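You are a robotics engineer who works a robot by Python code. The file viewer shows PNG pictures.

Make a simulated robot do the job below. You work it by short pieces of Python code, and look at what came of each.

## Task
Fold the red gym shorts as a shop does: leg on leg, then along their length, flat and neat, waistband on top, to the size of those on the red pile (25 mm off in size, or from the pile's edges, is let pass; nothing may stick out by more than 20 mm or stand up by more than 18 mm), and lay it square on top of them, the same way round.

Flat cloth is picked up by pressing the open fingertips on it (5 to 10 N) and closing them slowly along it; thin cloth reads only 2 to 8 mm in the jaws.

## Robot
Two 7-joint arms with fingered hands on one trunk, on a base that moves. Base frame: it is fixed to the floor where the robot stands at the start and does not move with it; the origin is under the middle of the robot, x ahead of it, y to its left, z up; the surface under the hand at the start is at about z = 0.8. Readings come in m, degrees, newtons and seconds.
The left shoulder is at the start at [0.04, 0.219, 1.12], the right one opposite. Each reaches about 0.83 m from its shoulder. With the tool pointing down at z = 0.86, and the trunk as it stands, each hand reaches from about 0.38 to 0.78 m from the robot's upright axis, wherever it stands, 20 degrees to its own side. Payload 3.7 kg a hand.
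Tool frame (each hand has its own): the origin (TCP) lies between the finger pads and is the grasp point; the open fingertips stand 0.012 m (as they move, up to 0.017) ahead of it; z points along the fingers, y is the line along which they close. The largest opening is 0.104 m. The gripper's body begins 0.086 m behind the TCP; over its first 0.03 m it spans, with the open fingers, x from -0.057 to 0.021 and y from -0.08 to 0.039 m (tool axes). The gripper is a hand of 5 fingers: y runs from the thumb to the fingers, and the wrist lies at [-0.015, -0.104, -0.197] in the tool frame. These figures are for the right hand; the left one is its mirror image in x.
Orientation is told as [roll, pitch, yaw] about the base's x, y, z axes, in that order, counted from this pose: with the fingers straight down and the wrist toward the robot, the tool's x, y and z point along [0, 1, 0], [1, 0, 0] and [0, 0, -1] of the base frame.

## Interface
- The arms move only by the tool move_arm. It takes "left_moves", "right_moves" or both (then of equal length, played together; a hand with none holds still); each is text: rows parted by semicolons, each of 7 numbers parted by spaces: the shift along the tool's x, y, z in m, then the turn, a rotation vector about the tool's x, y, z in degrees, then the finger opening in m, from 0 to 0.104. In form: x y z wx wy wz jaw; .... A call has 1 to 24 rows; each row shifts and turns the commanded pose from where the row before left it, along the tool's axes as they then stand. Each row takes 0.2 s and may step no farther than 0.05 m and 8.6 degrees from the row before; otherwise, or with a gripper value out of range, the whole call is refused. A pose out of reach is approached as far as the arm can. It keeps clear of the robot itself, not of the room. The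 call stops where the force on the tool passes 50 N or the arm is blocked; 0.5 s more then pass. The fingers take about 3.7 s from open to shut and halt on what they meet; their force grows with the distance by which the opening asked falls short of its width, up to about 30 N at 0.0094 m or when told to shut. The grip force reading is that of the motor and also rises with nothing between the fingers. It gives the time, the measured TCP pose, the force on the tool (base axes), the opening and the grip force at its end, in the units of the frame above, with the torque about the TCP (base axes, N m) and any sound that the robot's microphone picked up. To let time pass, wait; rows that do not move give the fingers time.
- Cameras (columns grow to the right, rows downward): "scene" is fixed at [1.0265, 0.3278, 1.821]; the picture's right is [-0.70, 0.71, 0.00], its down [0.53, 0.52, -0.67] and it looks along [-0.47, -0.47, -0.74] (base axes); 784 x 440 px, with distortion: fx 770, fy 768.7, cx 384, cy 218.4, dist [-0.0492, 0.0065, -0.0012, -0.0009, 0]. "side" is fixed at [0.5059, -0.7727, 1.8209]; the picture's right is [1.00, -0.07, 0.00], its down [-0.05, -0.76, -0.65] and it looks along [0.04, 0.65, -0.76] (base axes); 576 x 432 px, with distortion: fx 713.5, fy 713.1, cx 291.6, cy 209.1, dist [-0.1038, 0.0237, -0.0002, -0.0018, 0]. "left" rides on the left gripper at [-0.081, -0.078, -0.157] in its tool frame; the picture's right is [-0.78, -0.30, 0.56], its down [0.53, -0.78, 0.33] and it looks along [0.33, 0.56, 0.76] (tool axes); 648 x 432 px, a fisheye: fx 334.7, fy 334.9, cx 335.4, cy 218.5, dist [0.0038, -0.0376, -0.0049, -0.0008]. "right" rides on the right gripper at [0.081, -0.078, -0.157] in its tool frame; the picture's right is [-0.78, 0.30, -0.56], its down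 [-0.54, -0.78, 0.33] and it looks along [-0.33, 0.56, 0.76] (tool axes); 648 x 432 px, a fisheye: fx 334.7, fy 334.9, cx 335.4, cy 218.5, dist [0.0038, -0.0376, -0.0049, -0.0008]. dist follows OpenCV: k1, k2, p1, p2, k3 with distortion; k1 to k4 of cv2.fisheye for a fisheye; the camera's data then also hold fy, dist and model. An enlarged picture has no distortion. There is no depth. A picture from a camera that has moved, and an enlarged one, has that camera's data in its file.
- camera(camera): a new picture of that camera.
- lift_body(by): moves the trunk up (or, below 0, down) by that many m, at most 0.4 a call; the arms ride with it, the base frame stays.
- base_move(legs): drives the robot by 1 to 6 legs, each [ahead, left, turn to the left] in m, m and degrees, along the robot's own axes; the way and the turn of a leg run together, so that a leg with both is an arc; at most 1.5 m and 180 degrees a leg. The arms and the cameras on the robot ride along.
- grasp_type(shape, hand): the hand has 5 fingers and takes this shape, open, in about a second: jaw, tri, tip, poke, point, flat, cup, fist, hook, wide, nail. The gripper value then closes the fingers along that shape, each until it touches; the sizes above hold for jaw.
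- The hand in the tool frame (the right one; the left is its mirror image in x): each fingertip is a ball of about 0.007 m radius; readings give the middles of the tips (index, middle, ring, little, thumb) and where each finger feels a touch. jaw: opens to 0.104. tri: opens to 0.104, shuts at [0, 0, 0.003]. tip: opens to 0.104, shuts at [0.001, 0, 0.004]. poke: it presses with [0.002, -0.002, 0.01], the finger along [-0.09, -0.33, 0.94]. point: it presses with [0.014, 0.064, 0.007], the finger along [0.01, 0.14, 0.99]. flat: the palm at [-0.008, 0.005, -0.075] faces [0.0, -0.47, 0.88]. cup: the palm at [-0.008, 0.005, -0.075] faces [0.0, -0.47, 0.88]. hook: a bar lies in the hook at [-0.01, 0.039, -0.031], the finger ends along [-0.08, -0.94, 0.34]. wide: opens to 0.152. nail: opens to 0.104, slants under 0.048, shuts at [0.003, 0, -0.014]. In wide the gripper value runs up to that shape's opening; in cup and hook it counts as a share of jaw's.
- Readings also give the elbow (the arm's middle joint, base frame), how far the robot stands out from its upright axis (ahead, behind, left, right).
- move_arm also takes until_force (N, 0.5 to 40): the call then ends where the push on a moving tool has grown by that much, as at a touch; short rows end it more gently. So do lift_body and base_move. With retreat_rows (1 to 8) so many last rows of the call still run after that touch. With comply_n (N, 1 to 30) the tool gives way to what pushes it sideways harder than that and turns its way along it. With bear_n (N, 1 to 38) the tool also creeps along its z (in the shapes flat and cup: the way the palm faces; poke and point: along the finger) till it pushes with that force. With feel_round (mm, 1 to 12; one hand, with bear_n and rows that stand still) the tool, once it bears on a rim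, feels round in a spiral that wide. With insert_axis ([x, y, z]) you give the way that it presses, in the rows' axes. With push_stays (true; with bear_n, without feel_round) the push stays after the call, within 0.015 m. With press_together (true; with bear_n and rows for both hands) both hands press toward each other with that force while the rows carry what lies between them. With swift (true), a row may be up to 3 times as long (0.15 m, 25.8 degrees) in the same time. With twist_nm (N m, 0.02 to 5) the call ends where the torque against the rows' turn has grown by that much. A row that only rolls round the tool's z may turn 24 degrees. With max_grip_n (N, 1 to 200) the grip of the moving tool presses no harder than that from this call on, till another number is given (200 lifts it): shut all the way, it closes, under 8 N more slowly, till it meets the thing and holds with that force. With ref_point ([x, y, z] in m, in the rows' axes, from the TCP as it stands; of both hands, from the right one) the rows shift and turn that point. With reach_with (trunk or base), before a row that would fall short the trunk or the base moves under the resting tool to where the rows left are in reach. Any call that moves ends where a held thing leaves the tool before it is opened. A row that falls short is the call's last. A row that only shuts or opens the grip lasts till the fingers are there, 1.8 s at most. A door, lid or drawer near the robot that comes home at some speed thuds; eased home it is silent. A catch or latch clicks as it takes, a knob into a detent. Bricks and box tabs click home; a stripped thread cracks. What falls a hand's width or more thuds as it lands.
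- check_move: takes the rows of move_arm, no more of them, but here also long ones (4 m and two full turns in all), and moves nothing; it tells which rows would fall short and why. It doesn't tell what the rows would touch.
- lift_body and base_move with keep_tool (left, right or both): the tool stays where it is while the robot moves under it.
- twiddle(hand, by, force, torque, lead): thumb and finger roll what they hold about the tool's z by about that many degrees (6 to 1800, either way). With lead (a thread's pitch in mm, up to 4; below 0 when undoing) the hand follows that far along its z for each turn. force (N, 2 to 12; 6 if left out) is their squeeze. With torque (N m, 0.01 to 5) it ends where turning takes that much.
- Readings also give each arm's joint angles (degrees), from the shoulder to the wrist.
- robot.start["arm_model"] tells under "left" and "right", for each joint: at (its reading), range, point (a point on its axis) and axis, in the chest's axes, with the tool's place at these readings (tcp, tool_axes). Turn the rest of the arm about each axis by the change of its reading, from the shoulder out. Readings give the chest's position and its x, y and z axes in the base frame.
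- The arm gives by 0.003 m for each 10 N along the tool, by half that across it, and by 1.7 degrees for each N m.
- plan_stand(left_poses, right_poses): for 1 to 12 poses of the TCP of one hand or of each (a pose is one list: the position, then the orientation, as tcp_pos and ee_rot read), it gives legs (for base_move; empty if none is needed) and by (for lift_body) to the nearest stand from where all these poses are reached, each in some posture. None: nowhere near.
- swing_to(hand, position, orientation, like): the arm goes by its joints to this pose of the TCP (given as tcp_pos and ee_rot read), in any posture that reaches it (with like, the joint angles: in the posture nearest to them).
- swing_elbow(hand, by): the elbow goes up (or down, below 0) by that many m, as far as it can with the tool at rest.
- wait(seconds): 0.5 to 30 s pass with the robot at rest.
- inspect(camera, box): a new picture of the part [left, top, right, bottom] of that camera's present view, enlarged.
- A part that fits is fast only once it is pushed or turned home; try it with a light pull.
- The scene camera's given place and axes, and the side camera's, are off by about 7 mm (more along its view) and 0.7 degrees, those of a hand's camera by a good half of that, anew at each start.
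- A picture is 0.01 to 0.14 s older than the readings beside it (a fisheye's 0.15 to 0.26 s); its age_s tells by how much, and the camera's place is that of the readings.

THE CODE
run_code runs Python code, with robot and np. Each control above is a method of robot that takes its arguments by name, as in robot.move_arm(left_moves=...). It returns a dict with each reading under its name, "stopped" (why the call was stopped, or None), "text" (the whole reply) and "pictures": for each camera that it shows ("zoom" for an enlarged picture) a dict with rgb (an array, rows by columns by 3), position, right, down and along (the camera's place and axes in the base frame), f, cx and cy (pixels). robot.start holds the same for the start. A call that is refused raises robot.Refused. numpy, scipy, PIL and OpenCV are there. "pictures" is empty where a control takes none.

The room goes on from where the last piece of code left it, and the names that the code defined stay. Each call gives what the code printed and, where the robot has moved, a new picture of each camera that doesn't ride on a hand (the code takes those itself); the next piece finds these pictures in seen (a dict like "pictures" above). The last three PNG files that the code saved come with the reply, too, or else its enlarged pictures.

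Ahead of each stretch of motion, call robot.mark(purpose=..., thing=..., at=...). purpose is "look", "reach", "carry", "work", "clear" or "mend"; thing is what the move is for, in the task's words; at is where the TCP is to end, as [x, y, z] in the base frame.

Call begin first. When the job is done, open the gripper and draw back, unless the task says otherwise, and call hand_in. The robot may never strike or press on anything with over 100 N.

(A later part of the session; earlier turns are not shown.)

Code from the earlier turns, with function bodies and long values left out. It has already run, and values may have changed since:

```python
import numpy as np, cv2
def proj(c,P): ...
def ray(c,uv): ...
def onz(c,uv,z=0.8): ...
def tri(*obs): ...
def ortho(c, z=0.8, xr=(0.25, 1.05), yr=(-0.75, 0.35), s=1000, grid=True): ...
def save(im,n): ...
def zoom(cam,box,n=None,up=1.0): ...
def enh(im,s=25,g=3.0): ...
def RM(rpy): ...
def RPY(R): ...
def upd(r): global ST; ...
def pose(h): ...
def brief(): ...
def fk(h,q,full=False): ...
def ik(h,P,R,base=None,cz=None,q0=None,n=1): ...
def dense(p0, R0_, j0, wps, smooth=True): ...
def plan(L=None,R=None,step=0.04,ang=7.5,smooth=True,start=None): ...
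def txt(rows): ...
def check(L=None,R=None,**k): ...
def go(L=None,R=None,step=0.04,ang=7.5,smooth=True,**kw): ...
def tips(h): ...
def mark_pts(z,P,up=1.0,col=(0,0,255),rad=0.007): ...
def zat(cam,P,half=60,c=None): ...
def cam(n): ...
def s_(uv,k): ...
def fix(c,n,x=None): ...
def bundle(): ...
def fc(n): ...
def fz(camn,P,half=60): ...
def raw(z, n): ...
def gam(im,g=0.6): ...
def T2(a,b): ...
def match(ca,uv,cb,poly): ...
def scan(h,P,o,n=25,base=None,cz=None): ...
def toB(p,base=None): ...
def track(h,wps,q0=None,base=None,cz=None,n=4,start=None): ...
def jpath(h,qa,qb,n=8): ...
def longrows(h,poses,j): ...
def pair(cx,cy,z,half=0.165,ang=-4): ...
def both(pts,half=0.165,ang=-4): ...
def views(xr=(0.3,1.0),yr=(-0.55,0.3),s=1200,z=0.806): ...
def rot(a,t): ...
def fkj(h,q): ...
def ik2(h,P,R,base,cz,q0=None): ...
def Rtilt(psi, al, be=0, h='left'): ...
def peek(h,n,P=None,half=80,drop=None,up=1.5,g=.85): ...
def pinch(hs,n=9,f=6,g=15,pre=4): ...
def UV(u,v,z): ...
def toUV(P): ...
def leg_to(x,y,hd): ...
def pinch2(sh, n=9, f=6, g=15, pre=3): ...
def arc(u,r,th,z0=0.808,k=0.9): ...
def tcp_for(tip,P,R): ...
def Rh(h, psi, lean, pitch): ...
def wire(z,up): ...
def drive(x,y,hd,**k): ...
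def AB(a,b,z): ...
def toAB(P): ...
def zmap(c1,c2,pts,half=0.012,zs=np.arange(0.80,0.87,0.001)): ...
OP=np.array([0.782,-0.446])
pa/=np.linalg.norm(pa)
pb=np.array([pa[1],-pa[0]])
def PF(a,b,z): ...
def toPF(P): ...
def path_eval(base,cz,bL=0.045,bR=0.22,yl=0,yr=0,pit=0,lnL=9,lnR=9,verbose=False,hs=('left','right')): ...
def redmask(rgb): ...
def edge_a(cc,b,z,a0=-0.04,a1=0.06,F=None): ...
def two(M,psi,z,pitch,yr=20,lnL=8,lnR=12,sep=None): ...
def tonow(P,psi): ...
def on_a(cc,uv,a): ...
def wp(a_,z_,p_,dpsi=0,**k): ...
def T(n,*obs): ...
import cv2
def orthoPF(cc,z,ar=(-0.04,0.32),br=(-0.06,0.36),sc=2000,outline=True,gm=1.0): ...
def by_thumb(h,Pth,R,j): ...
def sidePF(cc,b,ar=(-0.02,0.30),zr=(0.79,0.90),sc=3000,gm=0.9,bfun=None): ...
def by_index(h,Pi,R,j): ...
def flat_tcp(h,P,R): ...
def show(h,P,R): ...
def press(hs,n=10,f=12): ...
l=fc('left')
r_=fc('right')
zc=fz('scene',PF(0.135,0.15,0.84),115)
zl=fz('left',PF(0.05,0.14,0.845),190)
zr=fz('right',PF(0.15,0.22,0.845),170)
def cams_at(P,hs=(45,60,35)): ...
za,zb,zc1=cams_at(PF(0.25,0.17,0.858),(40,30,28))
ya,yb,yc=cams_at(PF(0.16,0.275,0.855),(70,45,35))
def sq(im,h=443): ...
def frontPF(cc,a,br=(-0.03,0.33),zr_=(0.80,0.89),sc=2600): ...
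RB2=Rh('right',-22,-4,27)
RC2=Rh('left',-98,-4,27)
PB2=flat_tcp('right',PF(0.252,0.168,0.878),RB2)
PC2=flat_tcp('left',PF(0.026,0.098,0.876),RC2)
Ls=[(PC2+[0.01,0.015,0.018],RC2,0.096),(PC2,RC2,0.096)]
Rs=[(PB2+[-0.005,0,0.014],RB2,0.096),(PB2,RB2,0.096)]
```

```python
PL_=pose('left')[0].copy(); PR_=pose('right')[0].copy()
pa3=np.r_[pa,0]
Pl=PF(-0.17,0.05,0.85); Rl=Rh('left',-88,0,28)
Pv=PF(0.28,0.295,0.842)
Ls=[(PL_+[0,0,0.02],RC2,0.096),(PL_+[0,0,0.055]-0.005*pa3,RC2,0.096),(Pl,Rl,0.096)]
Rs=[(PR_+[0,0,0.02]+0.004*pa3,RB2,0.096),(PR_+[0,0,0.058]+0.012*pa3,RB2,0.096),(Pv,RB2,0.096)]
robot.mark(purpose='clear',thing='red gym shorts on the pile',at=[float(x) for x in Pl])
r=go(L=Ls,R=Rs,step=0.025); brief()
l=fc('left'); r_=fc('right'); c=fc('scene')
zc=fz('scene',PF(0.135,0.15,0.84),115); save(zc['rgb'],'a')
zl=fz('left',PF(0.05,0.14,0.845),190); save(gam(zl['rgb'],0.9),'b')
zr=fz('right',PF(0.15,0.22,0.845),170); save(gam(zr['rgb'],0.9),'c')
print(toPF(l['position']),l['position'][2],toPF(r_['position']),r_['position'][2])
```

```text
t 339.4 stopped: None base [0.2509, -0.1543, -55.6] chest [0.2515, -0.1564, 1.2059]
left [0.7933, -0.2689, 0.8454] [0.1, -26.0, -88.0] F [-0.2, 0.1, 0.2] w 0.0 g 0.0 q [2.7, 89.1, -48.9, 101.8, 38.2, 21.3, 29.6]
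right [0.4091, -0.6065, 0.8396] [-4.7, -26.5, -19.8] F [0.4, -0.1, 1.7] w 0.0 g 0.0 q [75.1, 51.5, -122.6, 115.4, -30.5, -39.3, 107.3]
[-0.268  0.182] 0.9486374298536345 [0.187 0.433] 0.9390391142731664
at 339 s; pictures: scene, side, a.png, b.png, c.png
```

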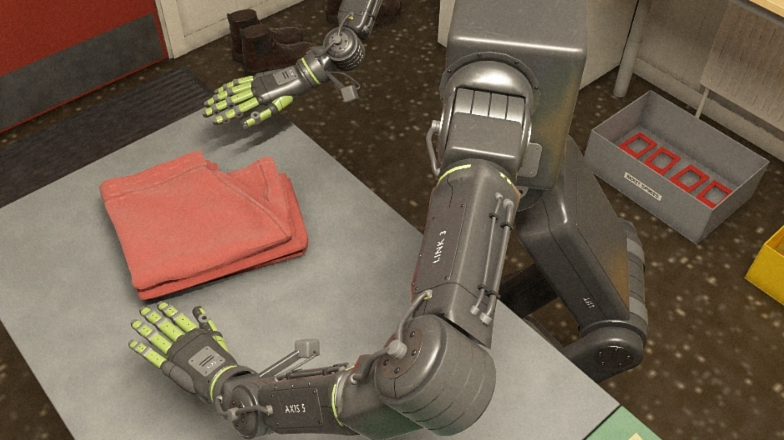

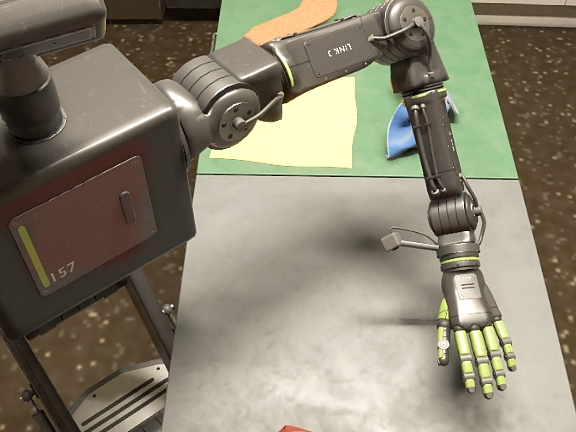

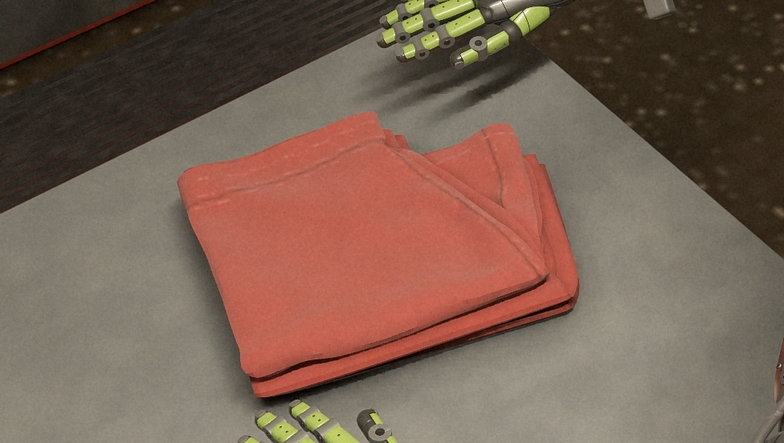

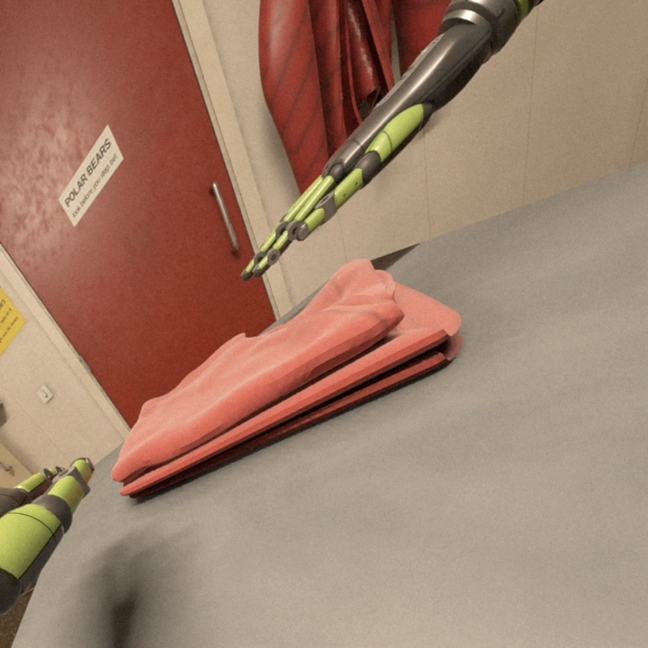

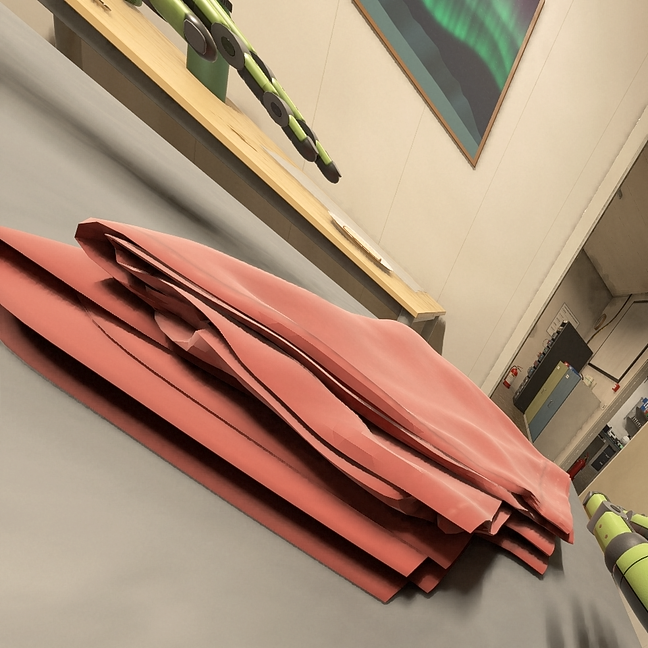

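```python
za=fz('right',PF(0.25,0.17,0.853),40); zc1=fz('scene',PF(0.25,0.17,0.853),28)
T('L1 tip',(zr,(572,528)),(zl,(245,334)),(zc,(375,112)))
T('hem corner',(zr,(470,533)),(zc,(512,125)))
T('fold outer',(zr,(77,232)),(zl,(403,314)),(zc,(548,276)))
T('fold centre',(zl,(112,476)),(zc,(241,372)))
T('pile FL',(zl,(121,493)),(zc,(255,397)))
T('pile NL',(zl,(455,334)),(zc,(573,297)))
save(np.vstack([frontPF(zl,0.02),frontPF(zl,0.185),frontPF(zl,0.255)]),'a')
save(np.vstack([sidePF(zr,0.008,zr=(0.82,0.89)),sidePF(zr,0,zr=(0.82,0.89),bfun=lambda a:np.interp(a,[0,0.012,0.12,0.2,0.22,0.27],[0.265,0.262,0.222,0.187,0.181,0.183]))]),'b')
save(gam(za['rgb'],0.9),'c')
print('L34 tip on b=0.177:')
def on_b(cc,uv,b):
    p0=cc['position']; d=np.array(onz(cc,uv,0.8))-p0
    t=(b-(np.array(p0[:2])-OP)@pb)/(d[:2]@pb); P=p0+t*d
    return np.r_[toPF(P),round(P[2],3)]
print(on_b(zr,(572,544),0.177), on_b(zr,(552,556),0.194))
```

```text
L1 tip [0.257 0.183] 0.8549 [0.0011 0.0028 0.0022]
hem corner [0.187 0.294] 0.8532 [0.0015 0.0015]
fold outer [0.007 0.264] 0.8443 [0.0033 0.0035 0.0036]
fold centre [ 0.014 -0.001] 0.8504 [0.0039 0.0039]
pile FL [0.001 0.001] 0.8284 [0.0031 0.0031]
pile NL [-0.011  0.277] 0.8265 [0.0022 0.0022]
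L34 tip on b=0.177:
[0.27  0.177 0.841] [0.259 0.194 0.824]
at 339 s; pictures: a.png, b.png, c.png
```

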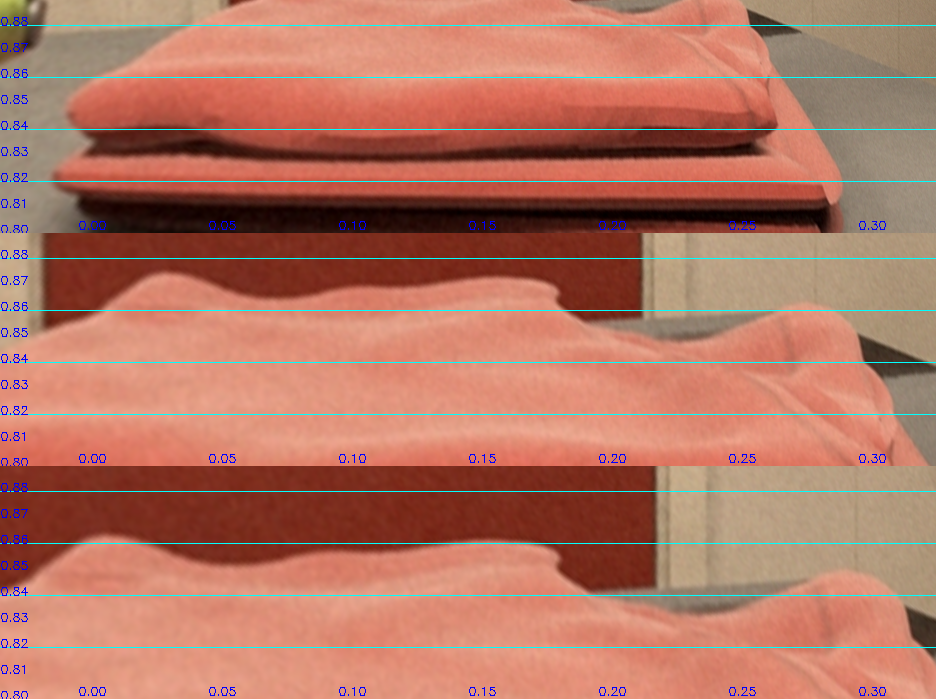

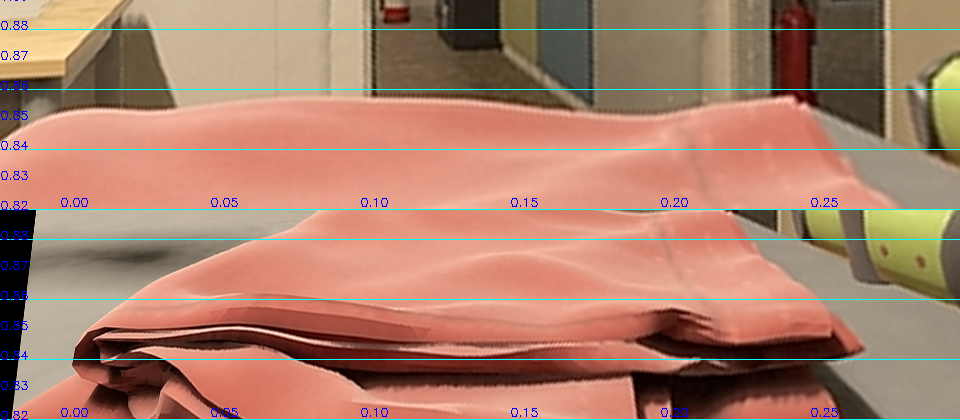

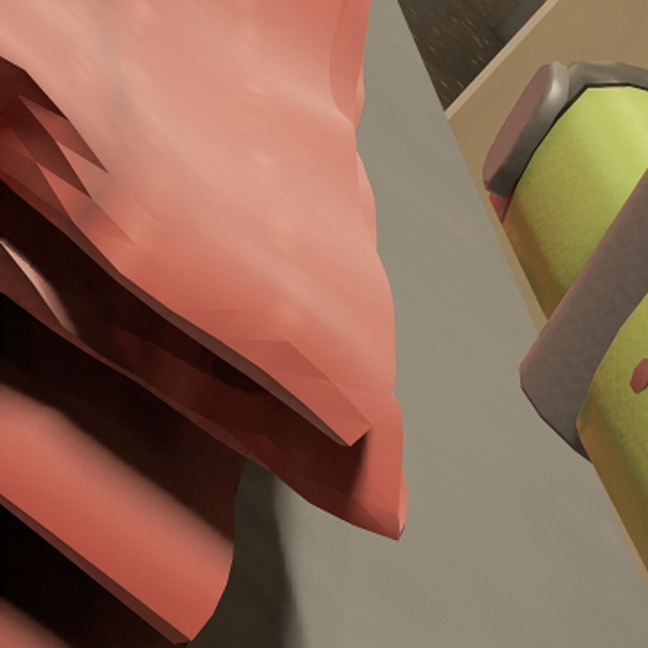

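```python
Ls=[(PF(-0.21,0.0,0.99),Rh('left',-75,4,18),0.096)]; Rs=[(PF(0.36,0.37,0.99),Rh('right',-40,0,15),0.096)]
o=check(L=Ls,R=Rs)
robot.mark(purpose='clear',thing='red gym shorts on the pile',at=[float(x) for x in Rs[0][0]])
r=go(L=Ls,R=Rs,step=0.035)
r=robot.grasp_type(shape='jaw',hand='left'); upd(r)
r=robot.grasp_type(shape='jaw',hand='right'); upd(r)
brief()
save(fz('scene',PF(0.135,0.15,0.84),115)['rgb'],'a')
save(fc('left')['rgb'],'b'); save(fc('right')['rgb'],'c')
```

```text
5 rows: every row is in reach
left fingertips at the last pose, as now bent (base frame): [[0.868, -0.331, 1.044], [0.893, -0.336, 1.04], [0.911, -0.322, 1.04], [0.927, -0.291, 1.044], [0.83, -0.295, 1.054]]
right fingertips at the last pose, as now bent (base frame): [[0.383, -0.702, 1.036], [0.379, -0.726, 1.036], [0.357, -0.737, 1.039], [0.323, -0.738, 1.046], [0.368, -0.652, 1.05]]
t 343.0 stopped: None base [0.2509, -0.1543, -55.6] chest [0.2509, -0.1565, 1.2052]
left [0.854, -0.2489, 0.9892] [-4.3, -18.2, -73.7] F [0.0, 0.3, 0.4] w 0.0952 g 0.1 q [-2.5, 118.4, -38.8, 108.6, 44.8, 20.0, 57.5]
right [0.3108, -0.6564, 0.9903] [-0.1, -14.9, -40.1] F [0.5, -0.1, 0.7] w 0.0974 g 0.1 q [109.2, 74.3, -123.4, 133.8, 33.5, -45.1, 70.0]
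at 344 s; pictures: scene, side, a.png, b.png, c.png
```

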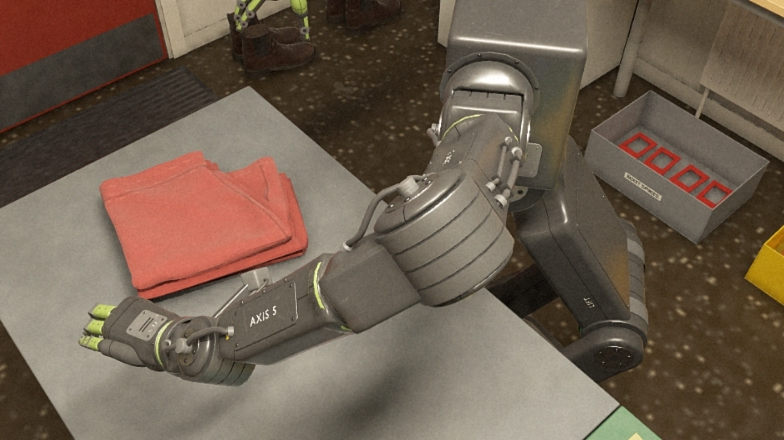

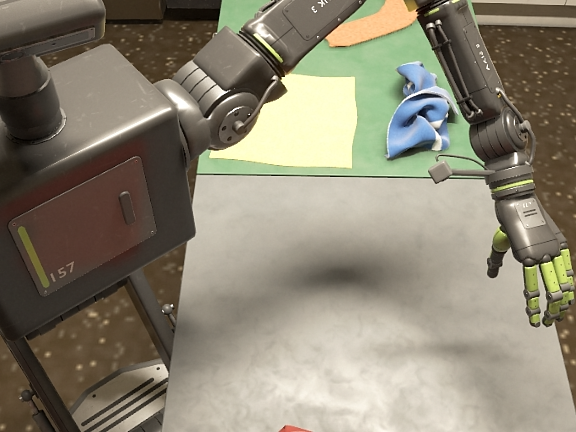

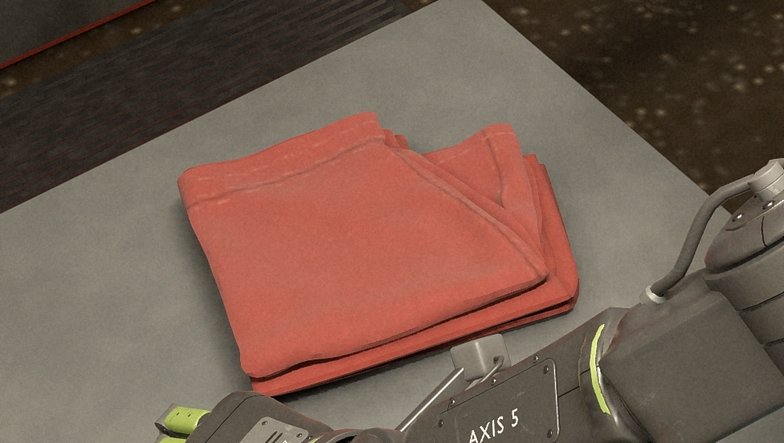

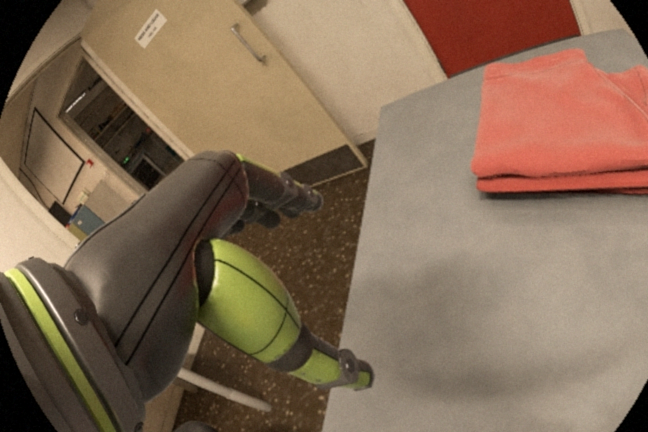

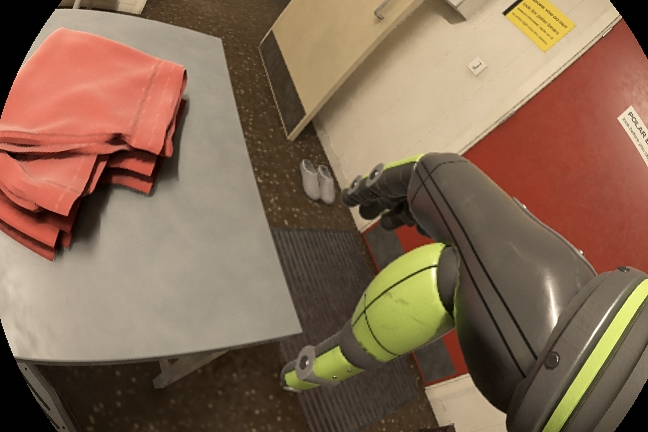

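Request:
hand_in()

```text
Handed in.
```

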